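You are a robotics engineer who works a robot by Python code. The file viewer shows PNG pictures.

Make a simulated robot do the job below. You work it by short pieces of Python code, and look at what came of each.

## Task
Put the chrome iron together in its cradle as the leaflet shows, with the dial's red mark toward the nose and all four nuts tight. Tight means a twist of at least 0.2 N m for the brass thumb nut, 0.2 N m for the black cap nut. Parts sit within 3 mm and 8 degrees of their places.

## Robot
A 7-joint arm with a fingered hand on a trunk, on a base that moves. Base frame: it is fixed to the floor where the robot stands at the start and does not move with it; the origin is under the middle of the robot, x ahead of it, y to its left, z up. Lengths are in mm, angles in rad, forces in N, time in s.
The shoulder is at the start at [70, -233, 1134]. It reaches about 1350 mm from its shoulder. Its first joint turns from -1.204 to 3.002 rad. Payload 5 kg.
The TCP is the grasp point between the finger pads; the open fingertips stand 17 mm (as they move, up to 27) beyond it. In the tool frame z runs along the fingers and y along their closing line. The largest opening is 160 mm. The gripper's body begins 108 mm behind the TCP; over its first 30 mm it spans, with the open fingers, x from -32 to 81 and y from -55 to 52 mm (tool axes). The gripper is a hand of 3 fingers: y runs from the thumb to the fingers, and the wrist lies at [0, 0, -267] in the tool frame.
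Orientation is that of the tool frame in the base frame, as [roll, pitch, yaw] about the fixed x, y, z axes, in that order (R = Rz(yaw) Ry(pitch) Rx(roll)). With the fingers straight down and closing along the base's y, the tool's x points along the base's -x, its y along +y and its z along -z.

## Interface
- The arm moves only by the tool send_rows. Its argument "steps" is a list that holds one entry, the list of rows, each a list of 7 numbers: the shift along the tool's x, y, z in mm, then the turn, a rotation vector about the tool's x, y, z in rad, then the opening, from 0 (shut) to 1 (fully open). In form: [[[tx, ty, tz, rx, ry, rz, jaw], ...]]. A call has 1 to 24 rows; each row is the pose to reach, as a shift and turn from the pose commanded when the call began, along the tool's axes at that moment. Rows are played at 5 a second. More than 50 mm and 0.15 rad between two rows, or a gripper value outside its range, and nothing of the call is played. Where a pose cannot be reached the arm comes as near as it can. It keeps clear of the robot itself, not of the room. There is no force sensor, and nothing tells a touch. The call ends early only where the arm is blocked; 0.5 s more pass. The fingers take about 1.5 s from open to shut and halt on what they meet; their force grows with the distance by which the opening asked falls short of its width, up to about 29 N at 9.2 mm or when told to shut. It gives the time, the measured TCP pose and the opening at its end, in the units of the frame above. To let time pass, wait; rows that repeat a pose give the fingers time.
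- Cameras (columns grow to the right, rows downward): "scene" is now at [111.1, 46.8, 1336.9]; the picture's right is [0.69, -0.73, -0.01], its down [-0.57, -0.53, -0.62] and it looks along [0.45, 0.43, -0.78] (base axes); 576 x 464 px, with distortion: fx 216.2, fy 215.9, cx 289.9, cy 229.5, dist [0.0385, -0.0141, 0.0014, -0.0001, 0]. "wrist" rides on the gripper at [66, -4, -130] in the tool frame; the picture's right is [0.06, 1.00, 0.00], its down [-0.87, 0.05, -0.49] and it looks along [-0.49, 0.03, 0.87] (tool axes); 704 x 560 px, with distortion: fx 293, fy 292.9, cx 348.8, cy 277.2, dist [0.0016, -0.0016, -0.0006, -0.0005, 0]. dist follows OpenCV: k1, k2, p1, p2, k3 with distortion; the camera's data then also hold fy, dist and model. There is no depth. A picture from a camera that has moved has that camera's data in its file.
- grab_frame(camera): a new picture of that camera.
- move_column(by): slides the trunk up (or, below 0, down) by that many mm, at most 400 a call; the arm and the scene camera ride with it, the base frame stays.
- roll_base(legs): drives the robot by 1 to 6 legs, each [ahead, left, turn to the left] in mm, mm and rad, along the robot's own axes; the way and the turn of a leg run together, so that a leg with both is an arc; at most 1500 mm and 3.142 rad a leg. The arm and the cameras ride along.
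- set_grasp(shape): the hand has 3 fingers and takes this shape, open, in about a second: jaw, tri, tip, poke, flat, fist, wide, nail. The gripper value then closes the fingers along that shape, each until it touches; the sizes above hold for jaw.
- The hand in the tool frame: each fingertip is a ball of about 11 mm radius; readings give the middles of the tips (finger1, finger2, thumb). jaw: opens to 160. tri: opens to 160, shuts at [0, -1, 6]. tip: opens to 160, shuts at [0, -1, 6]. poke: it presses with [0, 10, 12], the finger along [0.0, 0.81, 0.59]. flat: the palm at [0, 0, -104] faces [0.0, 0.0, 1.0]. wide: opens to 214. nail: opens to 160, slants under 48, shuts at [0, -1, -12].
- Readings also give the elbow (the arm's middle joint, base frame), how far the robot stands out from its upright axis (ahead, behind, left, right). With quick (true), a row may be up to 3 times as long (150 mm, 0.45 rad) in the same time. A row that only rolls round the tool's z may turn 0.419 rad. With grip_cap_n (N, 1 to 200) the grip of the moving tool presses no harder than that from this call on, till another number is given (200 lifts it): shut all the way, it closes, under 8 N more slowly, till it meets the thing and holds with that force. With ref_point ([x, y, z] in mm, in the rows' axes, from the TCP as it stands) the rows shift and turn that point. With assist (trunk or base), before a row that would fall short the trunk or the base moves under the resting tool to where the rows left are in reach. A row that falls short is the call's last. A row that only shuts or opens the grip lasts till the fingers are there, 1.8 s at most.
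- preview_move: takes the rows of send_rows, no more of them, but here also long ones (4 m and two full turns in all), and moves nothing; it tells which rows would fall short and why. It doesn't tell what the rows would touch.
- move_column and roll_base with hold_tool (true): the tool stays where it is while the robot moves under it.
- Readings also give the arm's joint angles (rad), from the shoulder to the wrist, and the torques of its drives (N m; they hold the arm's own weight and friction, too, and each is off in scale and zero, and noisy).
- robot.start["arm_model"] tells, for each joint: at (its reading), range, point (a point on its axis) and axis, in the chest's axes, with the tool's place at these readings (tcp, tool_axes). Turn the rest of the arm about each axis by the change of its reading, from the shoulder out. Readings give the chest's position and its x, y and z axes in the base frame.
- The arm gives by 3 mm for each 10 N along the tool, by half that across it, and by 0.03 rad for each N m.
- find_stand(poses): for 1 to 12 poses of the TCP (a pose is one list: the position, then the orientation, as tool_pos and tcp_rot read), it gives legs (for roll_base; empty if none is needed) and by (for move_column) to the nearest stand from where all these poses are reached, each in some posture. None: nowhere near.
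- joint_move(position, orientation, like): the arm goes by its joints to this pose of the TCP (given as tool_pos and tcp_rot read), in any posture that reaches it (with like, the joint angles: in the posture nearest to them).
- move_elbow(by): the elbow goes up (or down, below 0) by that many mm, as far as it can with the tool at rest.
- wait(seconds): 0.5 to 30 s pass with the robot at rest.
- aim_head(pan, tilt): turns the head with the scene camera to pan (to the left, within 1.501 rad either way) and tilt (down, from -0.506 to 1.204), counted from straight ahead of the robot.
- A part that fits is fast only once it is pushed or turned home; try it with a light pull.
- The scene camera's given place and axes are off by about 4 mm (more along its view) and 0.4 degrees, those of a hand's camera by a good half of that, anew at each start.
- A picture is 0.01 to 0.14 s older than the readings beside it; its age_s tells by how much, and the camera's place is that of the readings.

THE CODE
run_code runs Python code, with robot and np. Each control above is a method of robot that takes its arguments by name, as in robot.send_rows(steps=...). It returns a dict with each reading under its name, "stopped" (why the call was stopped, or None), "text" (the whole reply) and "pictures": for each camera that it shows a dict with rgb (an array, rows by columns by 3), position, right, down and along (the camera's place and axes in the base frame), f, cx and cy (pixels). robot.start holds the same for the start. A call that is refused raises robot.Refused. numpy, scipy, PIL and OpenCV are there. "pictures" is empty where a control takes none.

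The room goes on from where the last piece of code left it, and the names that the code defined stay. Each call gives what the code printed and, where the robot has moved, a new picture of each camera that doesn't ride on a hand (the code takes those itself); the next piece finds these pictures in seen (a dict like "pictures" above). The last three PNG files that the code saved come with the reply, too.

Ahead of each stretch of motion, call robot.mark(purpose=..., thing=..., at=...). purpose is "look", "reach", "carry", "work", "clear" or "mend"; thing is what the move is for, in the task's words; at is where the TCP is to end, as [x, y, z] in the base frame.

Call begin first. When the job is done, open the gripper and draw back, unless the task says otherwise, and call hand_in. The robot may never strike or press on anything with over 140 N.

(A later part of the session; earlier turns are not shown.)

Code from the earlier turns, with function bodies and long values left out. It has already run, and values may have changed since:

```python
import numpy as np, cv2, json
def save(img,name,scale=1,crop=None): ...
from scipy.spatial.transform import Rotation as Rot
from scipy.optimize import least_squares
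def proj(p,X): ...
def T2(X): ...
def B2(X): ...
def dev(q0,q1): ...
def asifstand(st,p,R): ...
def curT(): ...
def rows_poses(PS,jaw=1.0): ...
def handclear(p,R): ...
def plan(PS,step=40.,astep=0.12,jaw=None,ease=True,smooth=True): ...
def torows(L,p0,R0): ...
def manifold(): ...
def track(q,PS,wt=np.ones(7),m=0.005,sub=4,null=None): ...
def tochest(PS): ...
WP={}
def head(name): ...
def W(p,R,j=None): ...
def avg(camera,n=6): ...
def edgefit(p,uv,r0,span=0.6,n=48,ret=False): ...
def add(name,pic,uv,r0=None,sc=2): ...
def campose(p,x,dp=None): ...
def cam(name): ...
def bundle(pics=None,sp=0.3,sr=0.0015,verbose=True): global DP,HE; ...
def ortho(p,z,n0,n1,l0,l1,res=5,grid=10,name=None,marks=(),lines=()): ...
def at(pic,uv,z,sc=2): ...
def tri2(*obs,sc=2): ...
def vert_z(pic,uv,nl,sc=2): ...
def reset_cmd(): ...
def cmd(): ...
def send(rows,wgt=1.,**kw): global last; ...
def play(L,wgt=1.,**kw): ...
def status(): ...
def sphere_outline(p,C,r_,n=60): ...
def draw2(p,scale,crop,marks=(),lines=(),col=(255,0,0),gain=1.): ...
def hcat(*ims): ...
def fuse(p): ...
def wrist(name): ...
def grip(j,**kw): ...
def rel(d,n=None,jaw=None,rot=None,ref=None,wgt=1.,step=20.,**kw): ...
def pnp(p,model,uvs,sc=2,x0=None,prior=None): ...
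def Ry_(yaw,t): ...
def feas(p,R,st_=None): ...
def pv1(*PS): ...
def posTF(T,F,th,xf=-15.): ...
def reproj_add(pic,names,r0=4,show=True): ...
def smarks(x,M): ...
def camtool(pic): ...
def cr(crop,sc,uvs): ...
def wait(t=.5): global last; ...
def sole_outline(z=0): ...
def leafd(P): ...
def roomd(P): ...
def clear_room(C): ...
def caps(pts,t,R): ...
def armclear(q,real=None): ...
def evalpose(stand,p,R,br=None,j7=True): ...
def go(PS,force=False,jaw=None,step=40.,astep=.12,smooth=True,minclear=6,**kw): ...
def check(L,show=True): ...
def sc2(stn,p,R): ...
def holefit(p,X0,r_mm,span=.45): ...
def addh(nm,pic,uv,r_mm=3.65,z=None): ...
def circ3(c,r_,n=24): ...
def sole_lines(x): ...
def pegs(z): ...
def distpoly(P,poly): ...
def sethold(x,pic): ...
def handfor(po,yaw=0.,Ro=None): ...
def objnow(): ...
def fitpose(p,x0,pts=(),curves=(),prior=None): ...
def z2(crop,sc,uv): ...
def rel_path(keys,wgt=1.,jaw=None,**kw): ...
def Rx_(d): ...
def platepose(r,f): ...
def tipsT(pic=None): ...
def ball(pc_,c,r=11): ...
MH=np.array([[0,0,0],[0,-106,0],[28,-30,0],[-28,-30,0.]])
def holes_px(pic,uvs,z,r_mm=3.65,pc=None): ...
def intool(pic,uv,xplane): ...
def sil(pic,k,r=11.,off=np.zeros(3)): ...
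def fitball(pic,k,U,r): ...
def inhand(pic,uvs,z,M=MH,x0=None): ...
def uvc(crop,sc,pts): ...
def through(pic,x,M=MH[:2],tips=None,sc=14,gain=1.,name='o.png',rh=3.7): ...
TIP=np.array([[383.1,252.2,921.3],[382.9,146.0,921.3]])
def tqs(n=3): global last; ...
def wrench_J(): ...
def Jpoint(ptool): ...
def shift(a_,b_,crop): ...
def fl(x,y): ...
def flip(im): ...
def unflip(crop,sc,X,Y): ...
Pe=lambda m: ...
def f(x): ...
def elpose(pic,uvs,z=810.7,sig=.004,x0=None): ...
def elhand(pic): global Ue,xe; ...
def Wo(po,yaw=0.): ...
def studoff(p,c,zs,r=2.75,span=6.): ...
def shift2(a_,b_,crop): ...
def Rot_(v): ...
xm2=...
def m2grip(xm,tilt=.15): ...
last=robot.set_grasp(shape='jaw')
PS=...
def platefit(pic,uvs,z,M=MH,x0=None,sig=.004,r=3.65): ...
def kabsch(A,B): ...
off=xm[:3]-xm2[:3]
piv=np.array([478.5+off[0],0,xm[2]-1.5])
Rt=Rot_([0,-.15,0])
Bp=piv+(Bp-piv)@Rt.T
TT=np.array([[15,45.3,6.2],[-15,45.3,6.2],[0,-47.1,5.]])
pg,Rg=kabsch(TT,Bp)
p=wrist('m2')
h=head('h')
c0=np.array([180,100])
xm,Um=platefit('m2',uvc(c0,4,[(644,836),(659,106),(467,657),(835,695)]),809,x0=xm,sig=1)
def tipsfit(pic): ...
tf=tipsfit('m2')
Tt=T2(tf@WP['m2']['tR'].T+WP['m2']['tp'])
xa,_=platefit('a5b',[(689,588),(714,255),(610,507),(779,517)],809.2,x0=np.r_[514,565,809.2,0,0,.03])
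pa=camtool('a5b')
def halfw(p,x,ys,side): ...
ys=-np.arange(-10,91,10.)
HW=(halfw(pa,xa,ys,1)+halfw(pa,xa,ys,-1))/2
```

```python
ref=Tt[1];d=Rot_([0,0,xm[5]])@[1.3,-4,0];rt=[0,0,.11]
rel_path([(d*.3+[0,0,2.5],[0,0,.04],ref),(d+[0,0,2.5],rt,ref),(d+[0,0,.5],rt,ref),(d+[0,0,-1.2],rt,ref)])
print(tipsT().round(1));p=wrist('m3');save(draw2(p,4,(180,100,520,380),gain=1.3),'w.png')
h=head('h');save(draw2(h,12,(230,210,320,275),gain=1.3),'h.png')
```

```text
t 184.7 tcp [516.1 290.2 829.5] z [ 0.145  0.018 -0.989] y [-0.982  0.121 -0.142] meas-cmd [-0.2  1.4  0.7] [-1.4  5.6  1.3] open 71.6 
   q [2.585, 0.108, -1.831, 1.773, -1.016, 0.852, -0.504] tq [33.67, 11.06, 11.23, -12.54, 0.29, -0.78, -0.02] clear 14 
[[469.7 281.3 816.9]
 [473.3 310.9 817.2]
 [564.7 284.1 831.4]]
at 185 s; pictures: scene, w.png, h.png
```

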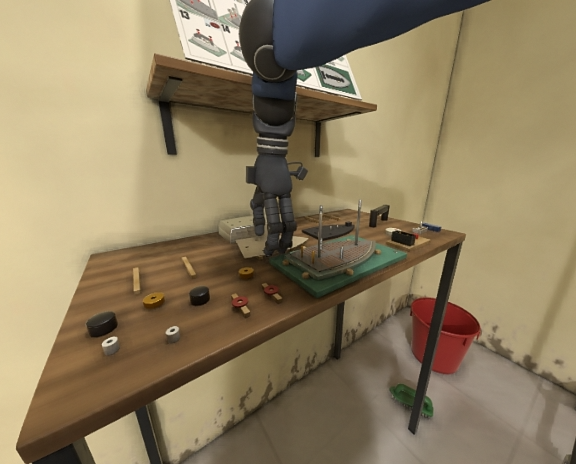

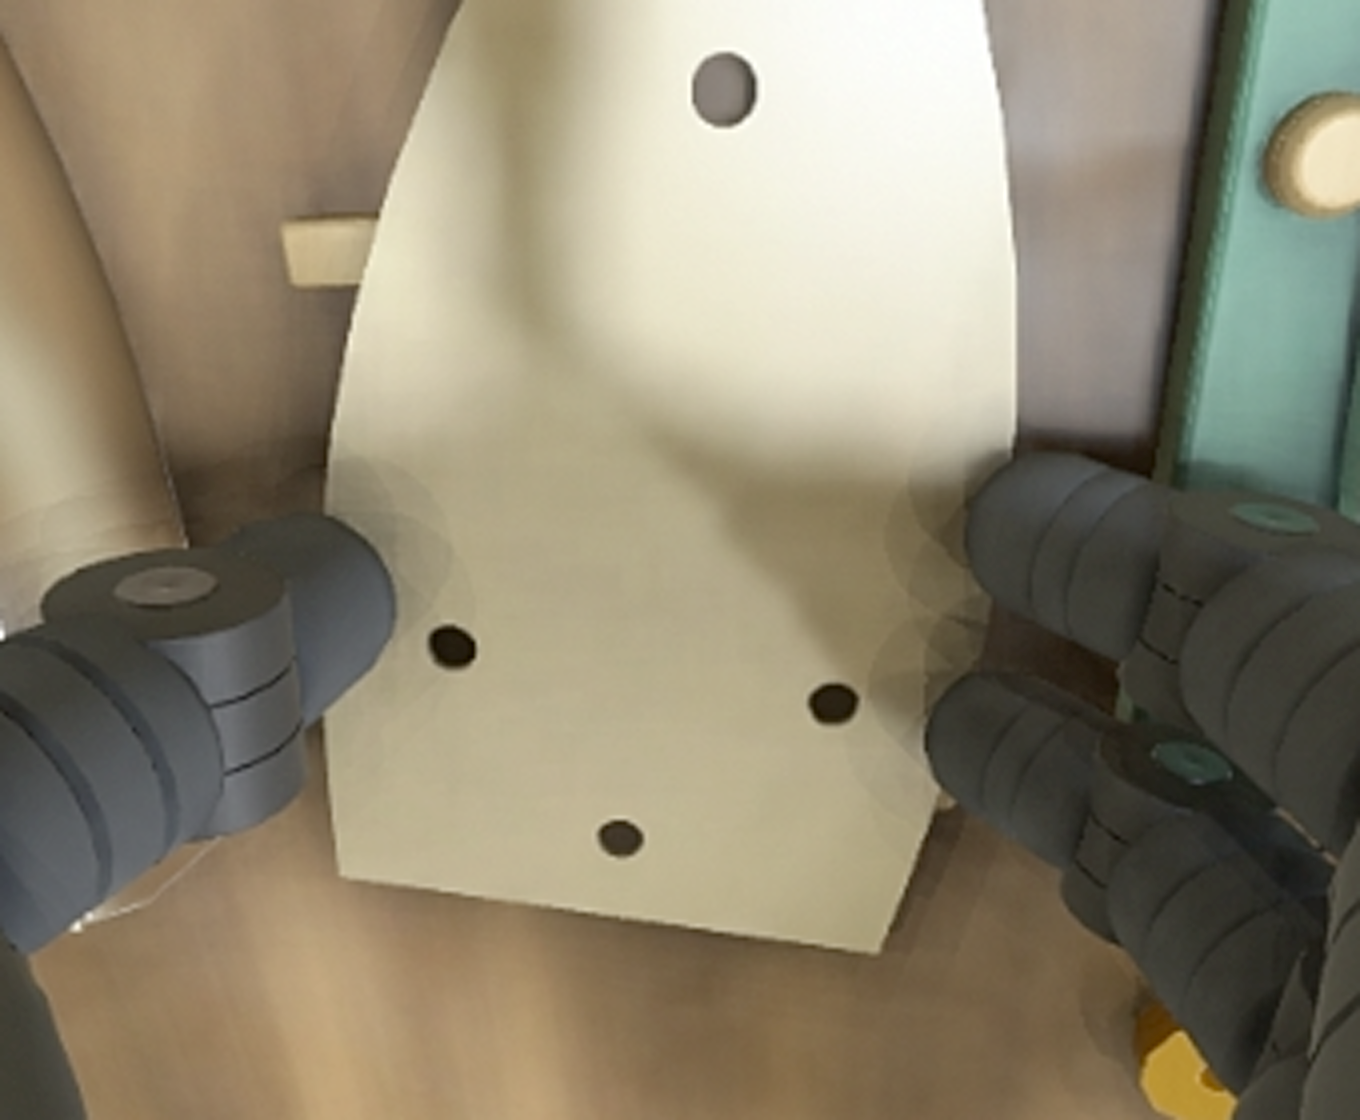

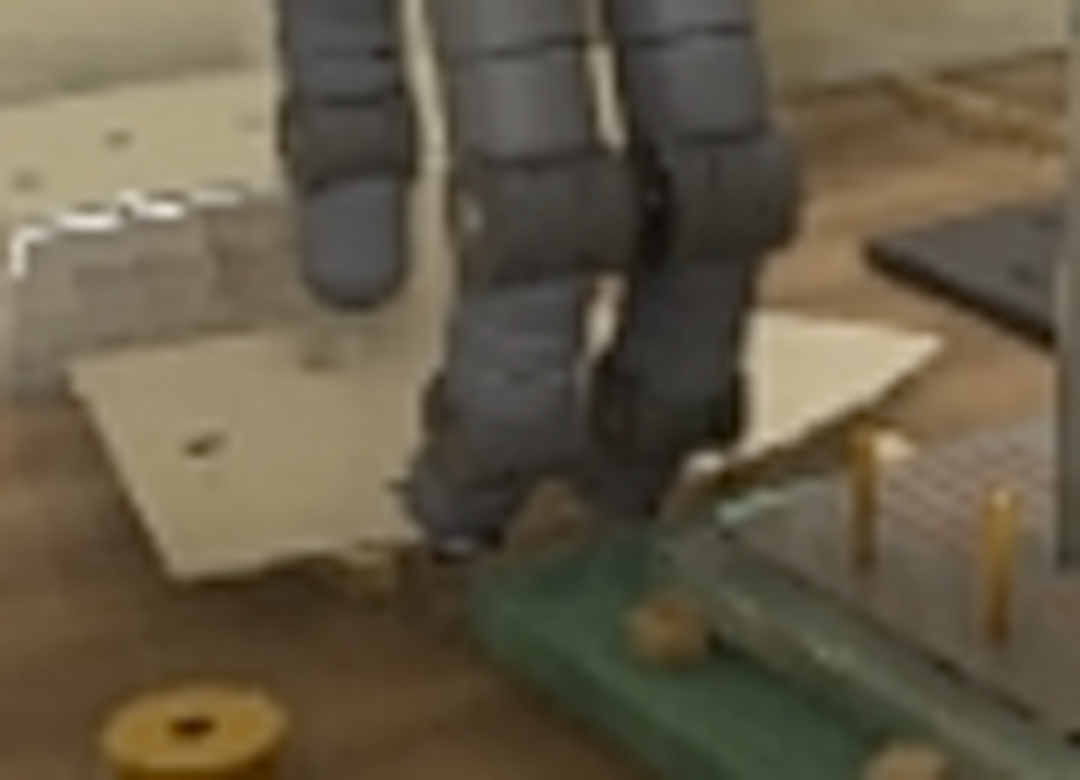

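```python
def relm(pic,uvs,z):
    global xm,Um
    xm,Um=platefit(pic,uvs,z,x0=xm,sig=1);P=WP[pic];Tt=T2(P['tips']@P['tR'].T+P['tp']);print('tips in plate',((Tt-xm[:3])@Rot_(xm[3:])).round(1).tolist())
relm('m3',uvc(c0,4,[(620,838),(724,90),(452,646),(833,703)]),812)
```

```text
m3 [529.358 334.665 812.358   0.008  -0.086  -0.189] 0.09
tips in plate [[-48.0, -63.5, 9.6], [-50.0, -33.8, 9.6], [45.7, -42.7, 15.9]]
at 185 s; pictures: none, as the robot has not moved
```

```python
rel_path([([-.6,0,-.7],),([-1.2,0,-1.3],)])
p=wrist('m4');relm('m4',Um+[[-1,2],[-1,0],[-3,4],[0,0]],814);save(draw2(p,4,(180,100,520,380),gain=1.3),'w.png')
```

```text
t 185.4 tcp [515.8 289.7 828.8] z [ 0.145  0.019 -0.989] y [-0.982  0.121 -0.142] meas-cmd [0.7 0.8 1.4] [-0.2  5.5  1.3] open 70.9 
   q [2.585, 0.108, -1.831, 1.775, -1.016, 0.852, -0.504] tq [33.21, 9.81, 11.21, -10.56, 0.54, -0.33, -0.09] clear 15 
m4 [529.665 333.914 814.013   0.015  -0.119  -0.191] 0.12
tips in plate [[-48.4, -63.4, 9.5], [-50.5, -33.7, 9.4], [45.4, -42.4, 12.6]]
at 185 s; pictures: scene, w.png
```

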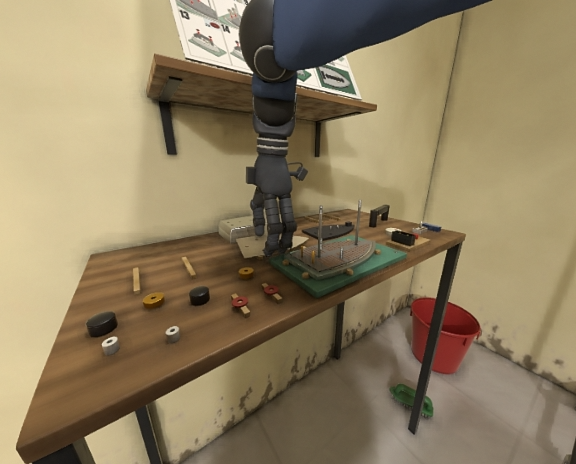

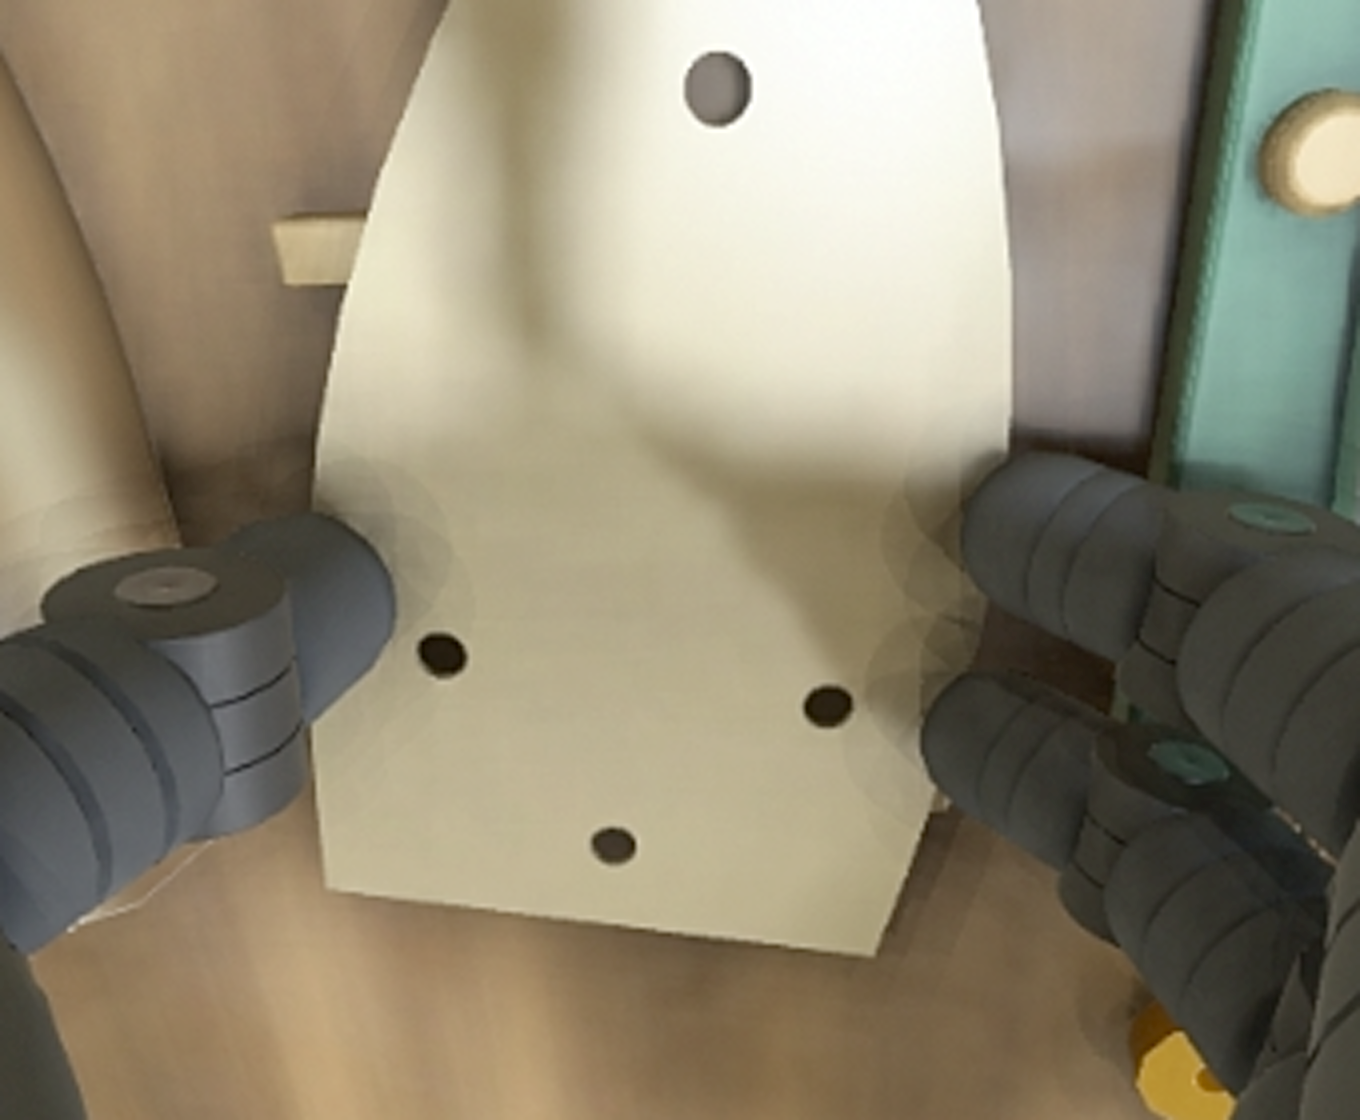

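```python
rel_path([([-.5,0,-.1],),([-1.1,0,-.2],),([-1.7,0,-.3],)],jaw=0.,grip_cap_n=5);print(last['fingertips']);wait(1.)
p=wrist('m5');relm('m5',Um,814);save(draw2(p,4,(180,100,520,380),gain=1.3),'w.png')
h=head('h');save(draw2(h,12,(230,210,320,275),gain=1.3),'h.png')
```

```text
t 186.5 tcp [511.6 289.2 829.6] z [ 0.143  0.019 -0.989] y [-0.983  0.123 -0.14 ] meas-cmd [-1.6  0.3  2.3] [-0.4  7.5 -0.9] open 67.5 
   q [2.585, 0.113, -1.829, 1.78, -1.018, 0.852, -0.501] tq [32.27, 10.61, 10.58, -11.06, 0.37, -0.97, -0.2] clear 18 
[[15.1, 39.8, 5.0], [-15.4, 39.6, 6.1], [-0.4, -50.5, 4.5]]
187.5 opening 67.6 tips [[14.6, 35.6, 6.3], [-14.9, 34.1, 6.9], [0.5, -55.8, 4.1]] tq [33.35, 12.14, 12.11, -11.81, 0.33, -0.74, -0.07] [512.3 289.3 828.1]
m5 [526.984 334.07  812.943   0.067  -0.13   -0.185] 1.39
tips in plate [[-38.5, -62.5, 13.0], [-38.9, -33.0, 11.5], [51.7, -42.2, 16.3]]
at 188 s; pictures: scene, w.png, h.png
```

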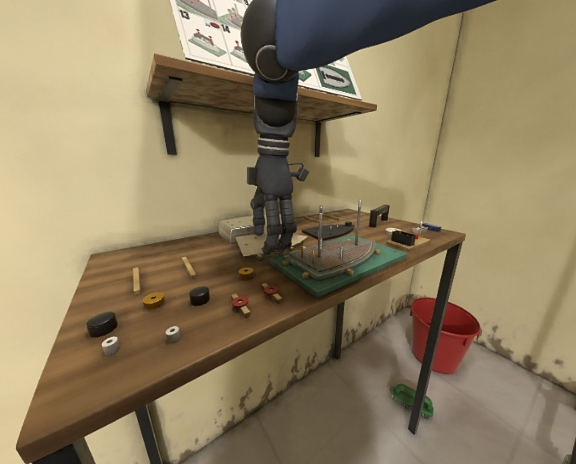

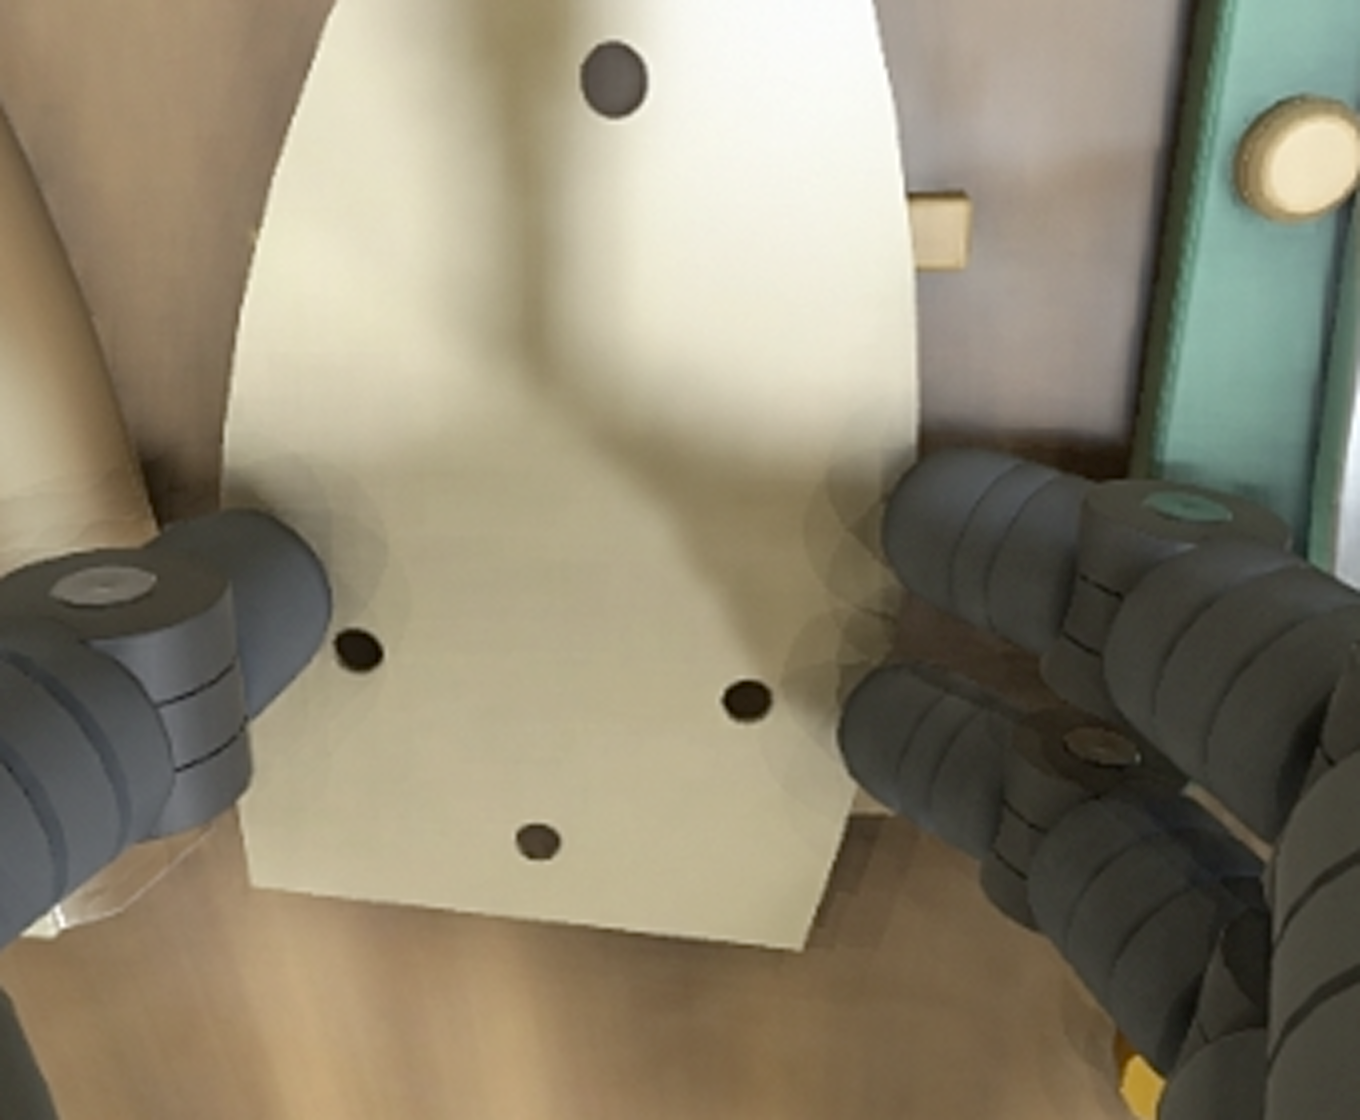

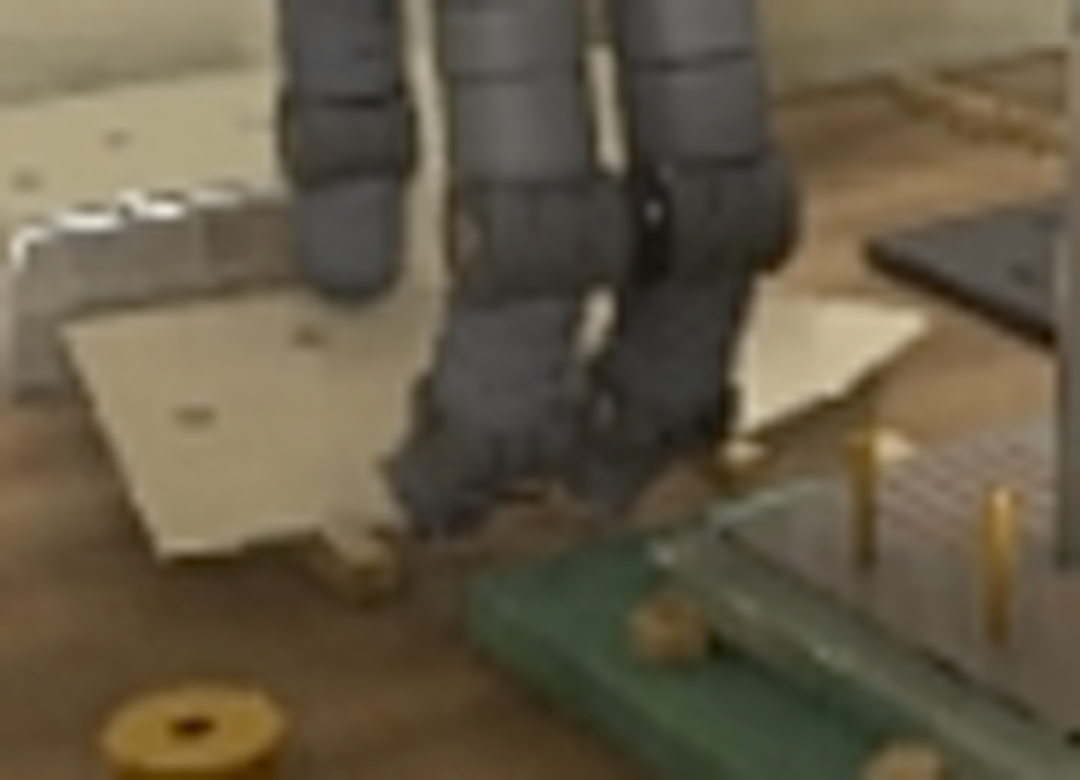

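```python
relm('m5',uvc(c0,4,[(538,842),(614,79),(358,650),(747,700)]),815)
robot.mark(purpose='carry',thing='second mica sheet',at=B2([383,205,945]).tolist())
rel_path([([-2,0,3],),([-5,0,7],)]);print(last['fingertips'])
p=wrist('m6');relm('m6',Um,820);wait(1.);p=wrist('m7');relm('m7',Um,820);save(draw2(p,4,(180,100,520,380),gain=1.3),'w.png')
```

```text
m5 [537.883 331.972 815.255   0.013  -0.131  -0.196] 0.13
tips in plate [[-49.3, -63.5, 9.0], [-49.9, -34.0, 9.0], [40.8, -42.8, 12.8]]
t 188.4 tcp [508.1 288.6 834.6] z [ 0.15   0.02  -0.989] y [-0.981  0.124 -0.146] meas-cmd [-0.2 -0.3  0.2] [ 0.5  1.4 -2.1] open 65.7 
   q [2.59, 0.124, -1.822, 1.789, -1.019, 0.852, -0.499] tq [35.13, 12.24, 12.26, -13.51, 0.22, -0.22, -0.13] clear 20 
[[14.0, 32.8, 5.7], [-15.6, 30.6, 7.1], [0.0, -57.2, 5.0]]
m6 [534.976 331.012 821.411   0.016  -0.152  -0.195] 0.15
tips in plate [[-47.6, -62.5, 11.4], [-47.5, -32.8, 10.5], [41.1, -42.2, 11.9]]
189.4 opening 65.3 tips [[14.9, 32.1, 4.9], [-15.6, 30.6, 7.1], [0.2, -55.5, 4.7]] tq [35.55, 12.42, 12.28, -13.19, 0.31, -0.28, -0.05] [508.1 288.6 834.4]
m7 [533.829 331.185 821.333   0.026  -0.145  -0.194] 0.15
tips in plate [[-45.9, -63.2, 12.1], [-46.5, -32.6, 10.1], [40.5, -42.4, 12.6]]
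at 189 s; pictures: scene, w.png
```

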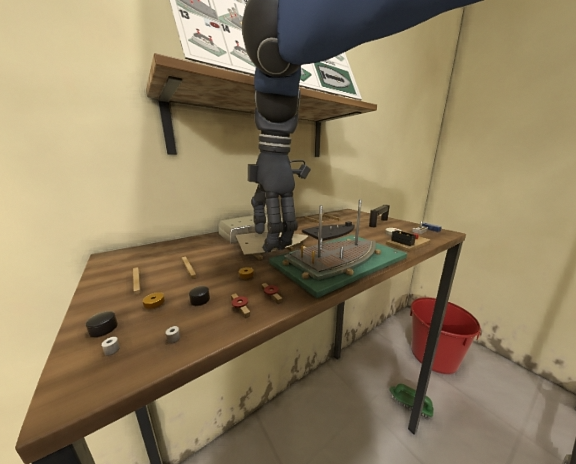

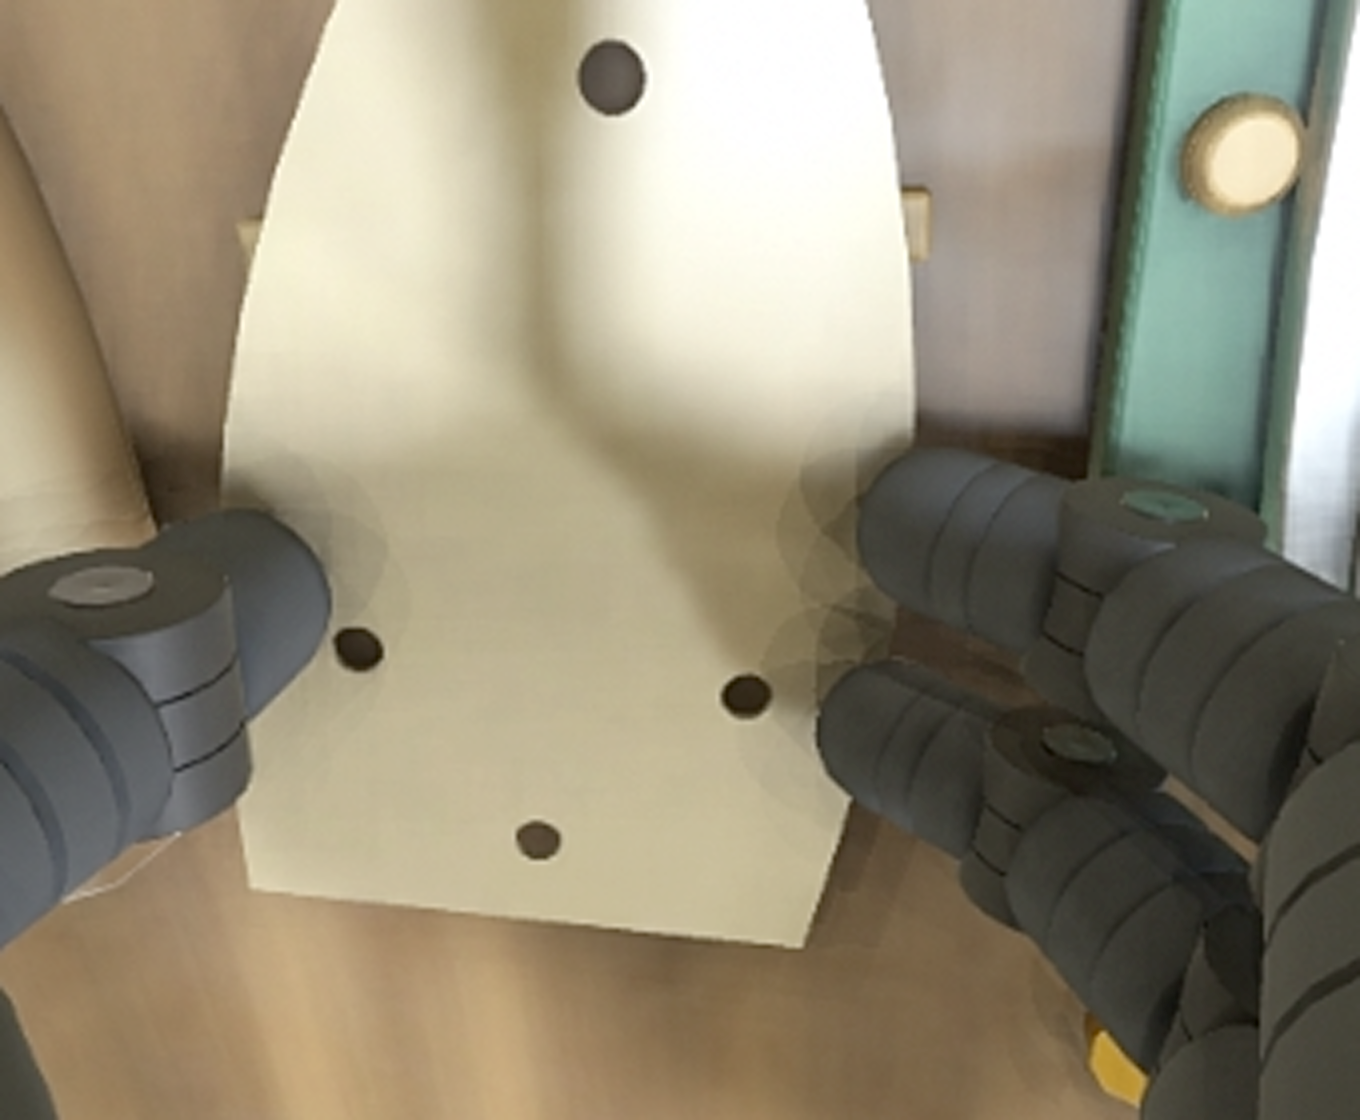

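```python
U7=Um.copy();wait(1.);p=wrist('m8');relm('m8',Um,821);print((Um-U7).round(2).tolist())
U6=holes_px('m6',Um,821,pc=camtool('m6'));print((U7-U6).round(2).tolist())
h=head('h');save(draw2(h,14,(230,210,320,275),gain=1.5),'h.png')
```

```text
190.4 opening 65.3 tips [[14.9, 32.1, 4.9], [-15.6, 30.6, 7.1], [0.2, -55.5, 4.7]] tq [35.39, 12.01, 12.49, -13.14, 0.26, -0.37, -0.16] [508.2 288.6 834.4]
m8 [533.916 331.156 821.368   0.027  -0.146  -0.194] 0.15
tips in plate [[-45.9, -63.2, 12.1], [-46.5, -32.6, 10.2], [40.5, -42.3, 12.6]]
[[0.04, 0.1], [0.07, 0.05], [-0.05, -0.0], [0.02, -0.0]]
[[3.38, 0.85], [5.09, 0.4], [4.19, 0.1], [3.8, 0.69]]
at 190 s; pictures: scene, h.png
```

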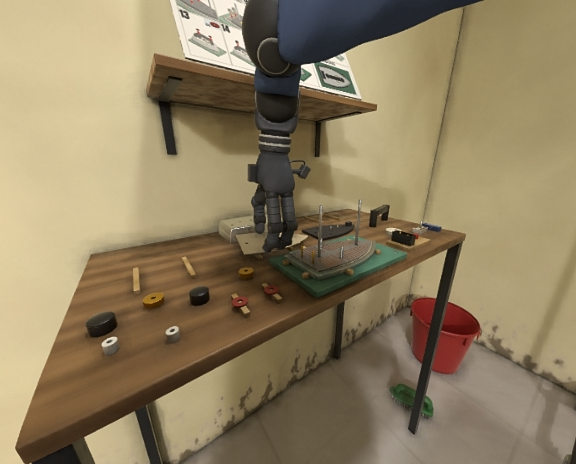

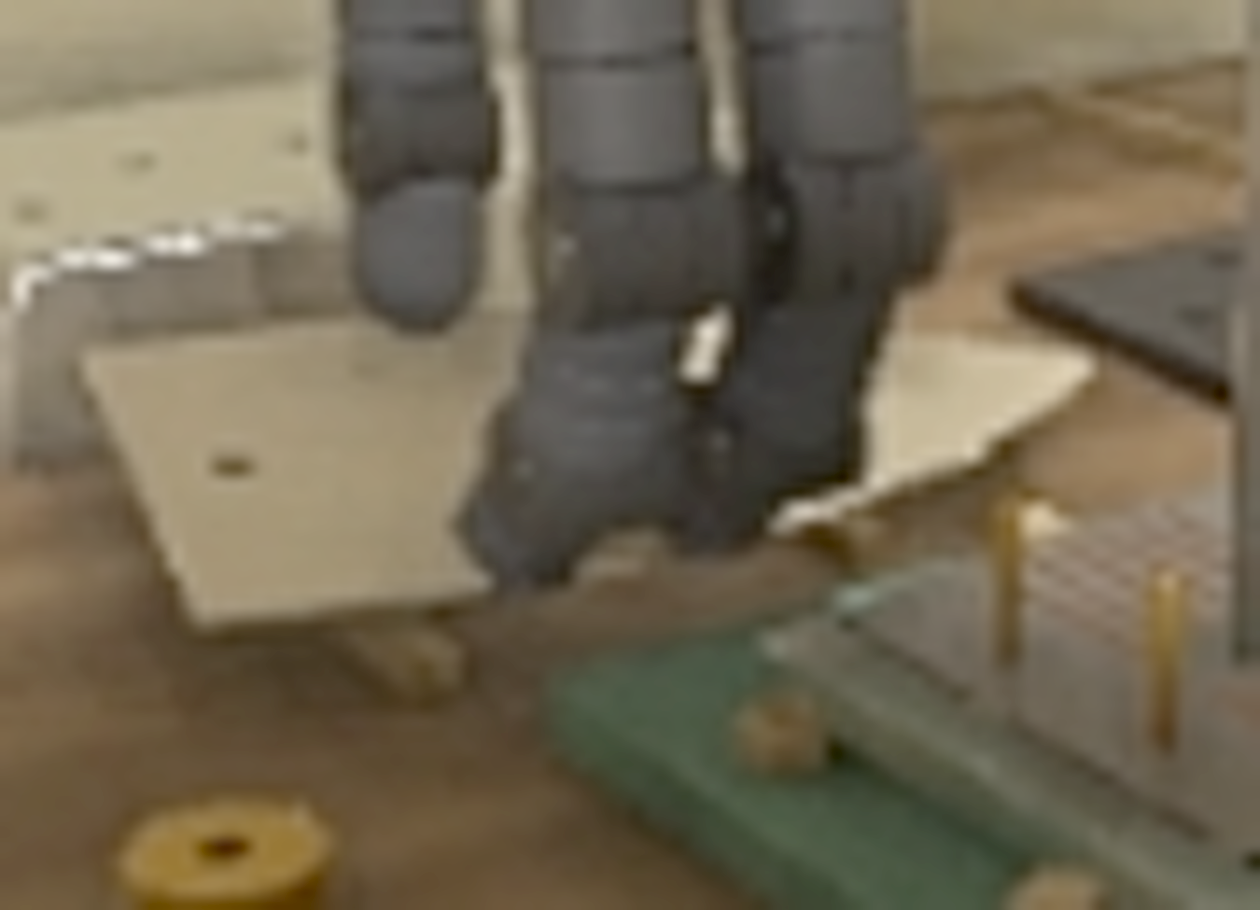

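```python
sethold(xm,'m8')
def Wt(po,yaw,tilt): return W(*handfor(po,Ro=Rot_([0,-tilt,0])@Rot_([0,0,yaw])))
go([Wt([512,325,852],-.17,.15),Wt([478,300,905],-.1,.11),Wt([448,272,940],-.04,.04),Wt([410,256,941],0,0),Wt([383.1,252.3,927.5],-.001,0)],step=28)
p=wrist('m9');xm=objnow();x9=pnp(camtool('m9'),MH,Um,x0=xm)[0];print(T2(smarks(x9,MH)).round(2))
def through(pic,x,M=MH[:2],tips=None,sc=14,gain=1.,name='o.png',rh=3.7):
    p=camtool(pic);ims=[];ims2=[]
    for i,m in enumerate(M):
        c=smarks(x,[m])[0];uv=proj(p,c);u0=np.round(uv).astype(int);crop=np.array([u0[0]-20,u0[1]-18,u0[0]+20,u0[1]+18])
        L=[smarks(x,circ3(m,rh))]+[B2(circ3(t,2.2)) for t in ([] if tips is None else [tips[i]])]
        ims.append(draw2(p,sc,crop,lines=L,gain=gain));ims2.append(draw2(p,sc,crop,gain=gain));print('crop',crop)
    save(np.vstack([np.hstack(ims),np.hstack(ims2)]),name)
through('m9',x9,tips=TIP);save(p['rgb'],'w.png',2)
```

```text
in hand [-44.8 -18.1  17.6] [ 2.294 -2.138 -0.007]
rows 10 err 0.0 clear min 23 end 103 q end [ 2.88  0.2  -2.09  1.76 -1.15  1.21 -1.08] | every row is in reach
t 193.0 tcp [369.  207.2 944. ] z [ 0.002  0.007 -1.   ] y [-0.998 -0.069 -0.003] meas-cmd [ 0.7  0.6 -0.7] [-0.4  0.8 -2.7] open 37.9 
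   q [2.857, 0.206, -2.063, 1.752, -1.201, 1.199, -1.101] tq [27.08, 7.26, 9.33, -14.33, -0.13, -0.12, -0.22] clear 103 
[[383.96 253.3  926.79]
 [383.79 147.3  926.83]
 [411.91 223.25 926.83]
 [355.91 223.34 926.78]]
crop [294 292 334 328]
crop [312 101 352 137]
at 193 s; pictures: scene, o.png, w.png
```

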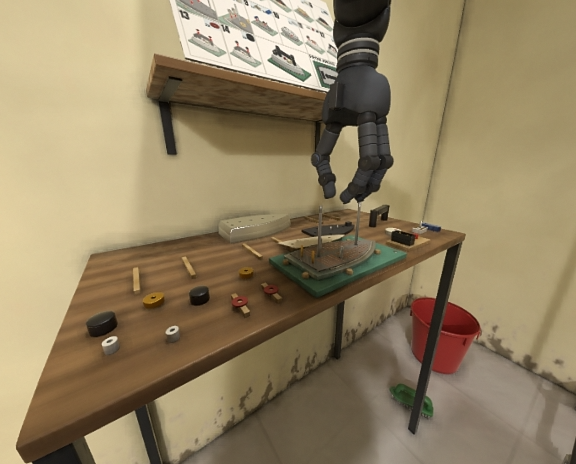

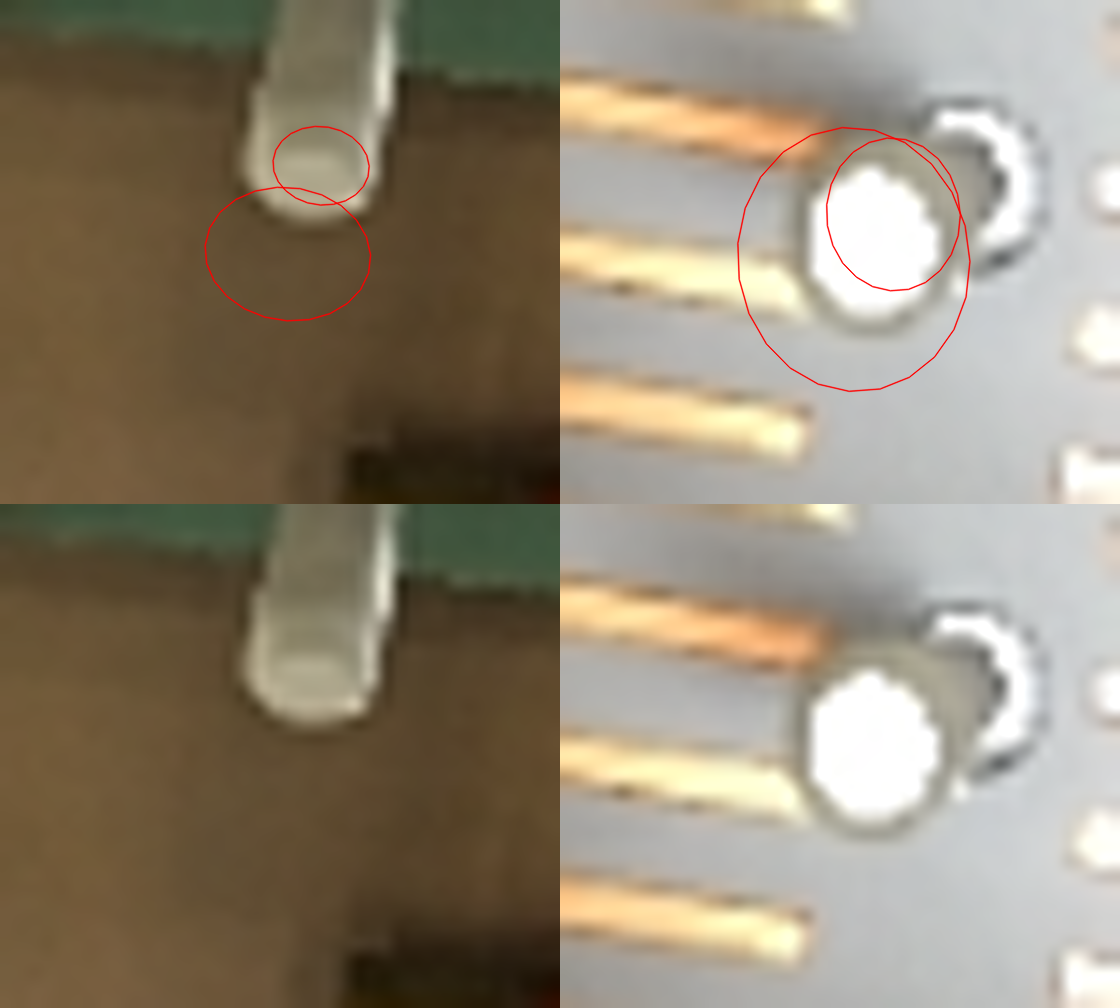

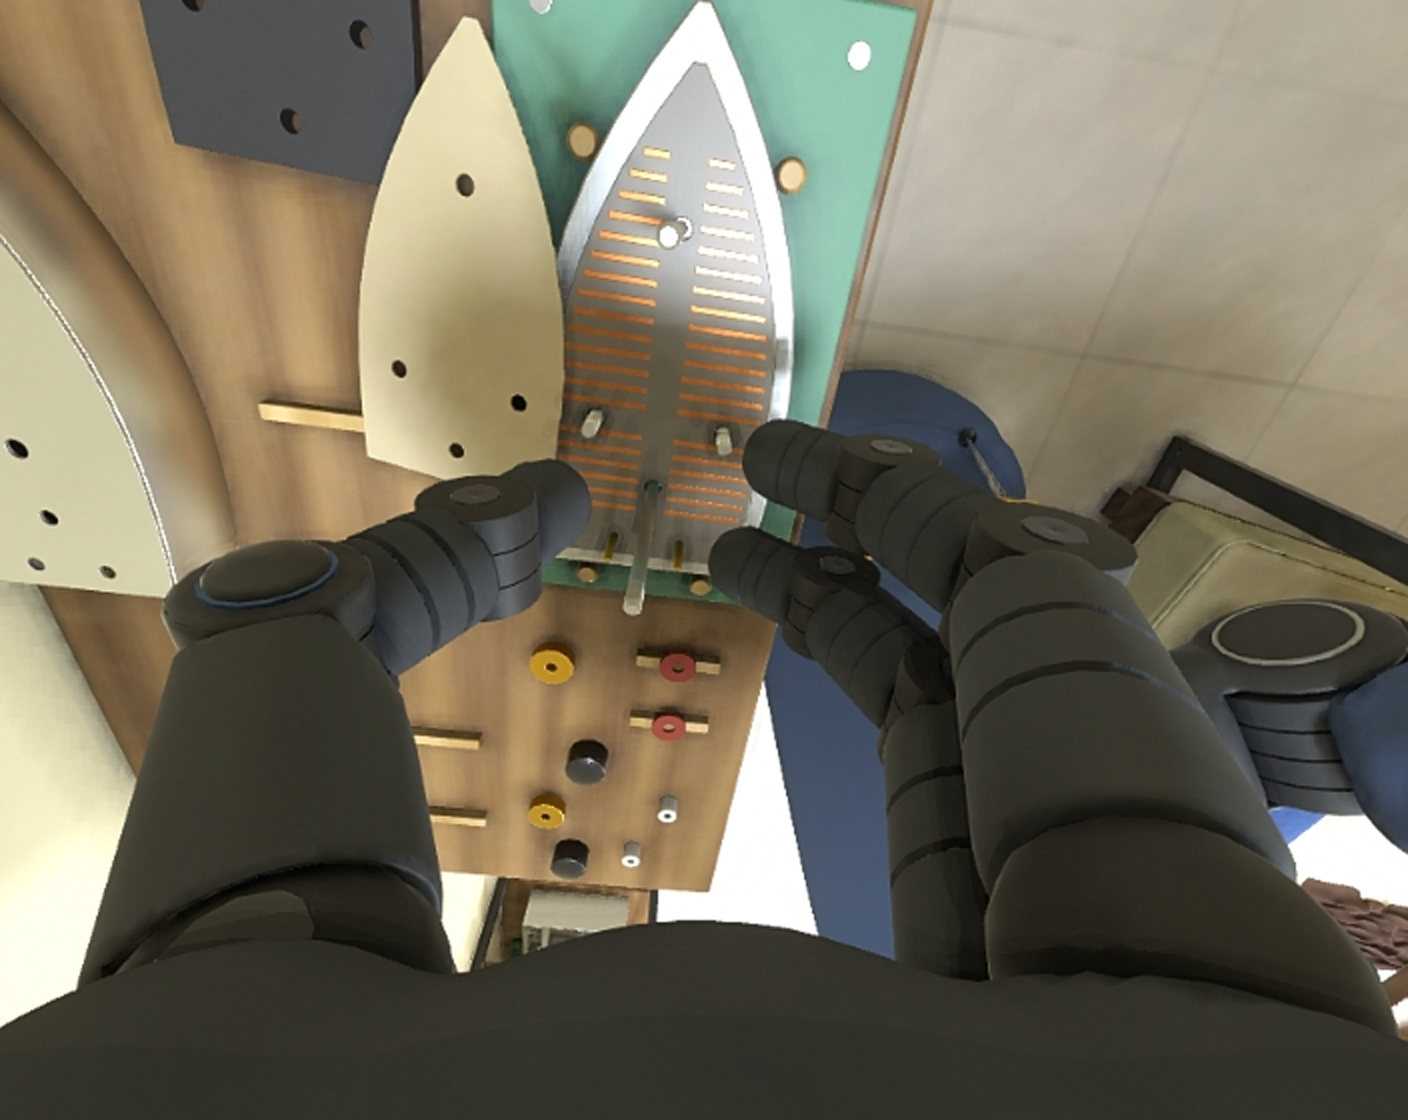

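```python
xm,Um=platefit('m9',[(457,450),(465,184),(399,369),(518,403)],812,x0=np.r_[475,235,812,0,.1,-.1],sig=1)
ys_=np.array([16.5,10,0,-10,-20,-30,-40,-50,-60,-70,-80,-90,-106,-120,-135,-155]);hw_=np.array([45.1,45.6,46.2,46.7,46.9,46.9,46.8,45.9,44.8,42.9,40.6,37.7,31.3,24.3,15.7,2.6])
MO=np.vstack([np.c_[hw_,ys_,0*ys_],np.c_[-hw_,ys_,0*ys_][::-1],[[45.1,16.5,0]]])
print(T2(smarks(xm,MO)).round(1))
h=head('h');save(draw2(h,12,(235,215,365,275),gain=1.3),'h.png')
save(draw2(camtool('m9'),4,(110,0,360,300),lines=[smarks(xm,MO)]),'w.png')
ortho(camtool('m9'),812,380,600,50,330,res=5,name='o2.png');
```

```text
m9 [475.119 249.597 818.453   0.041   0.194  -0.085] 0.19
[[520.7 262.4 810.2]
 [520.6 255.9 809.9]
 [520.3 245.9 809.5]
 [519.9 235.9 809.1]
 [519.2 225.9 808.7]
 [518.3 216.  808.4]
 [517.3 206.  808.1]
 [515.6 196.1 807.9]
 [513.6 186.3 807.8]
 [510.9 176.5 807.8]
 [507.7 166.7 808. ]
 [504.  157.  808.2]
 [496.3 141.5 808.9]
 [488.3 128.2 809.8]
 [478.5 113.9 811. ]
 [463.9  95.1 812.9]
 [458.9  95.5 813.9]
 [447.8 116.5 817.1]
 [440.7 132.1 819.3]
 [435.1 146.6 821.1]
 [430.3 163.  822.8]
 [428.3 173.2 823.7]
 [427.  183.4 824.5]
 [426.  193.5 825.2]
 [425.8 203.5 825.7]
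 [425.8 213.5 826.2]
 [426.6 223.5 826.6]
 [427.5 233.5 826.9]
 [428.6 243.4 827.2]
 [430.  253.3 827.4]
 [431.4 263.2 827.6]
 [432.5 269.7 827.8]
 [520.7 262.4 810.2]]
at 194 s; pictures: h.png, w.png, o2.png
```

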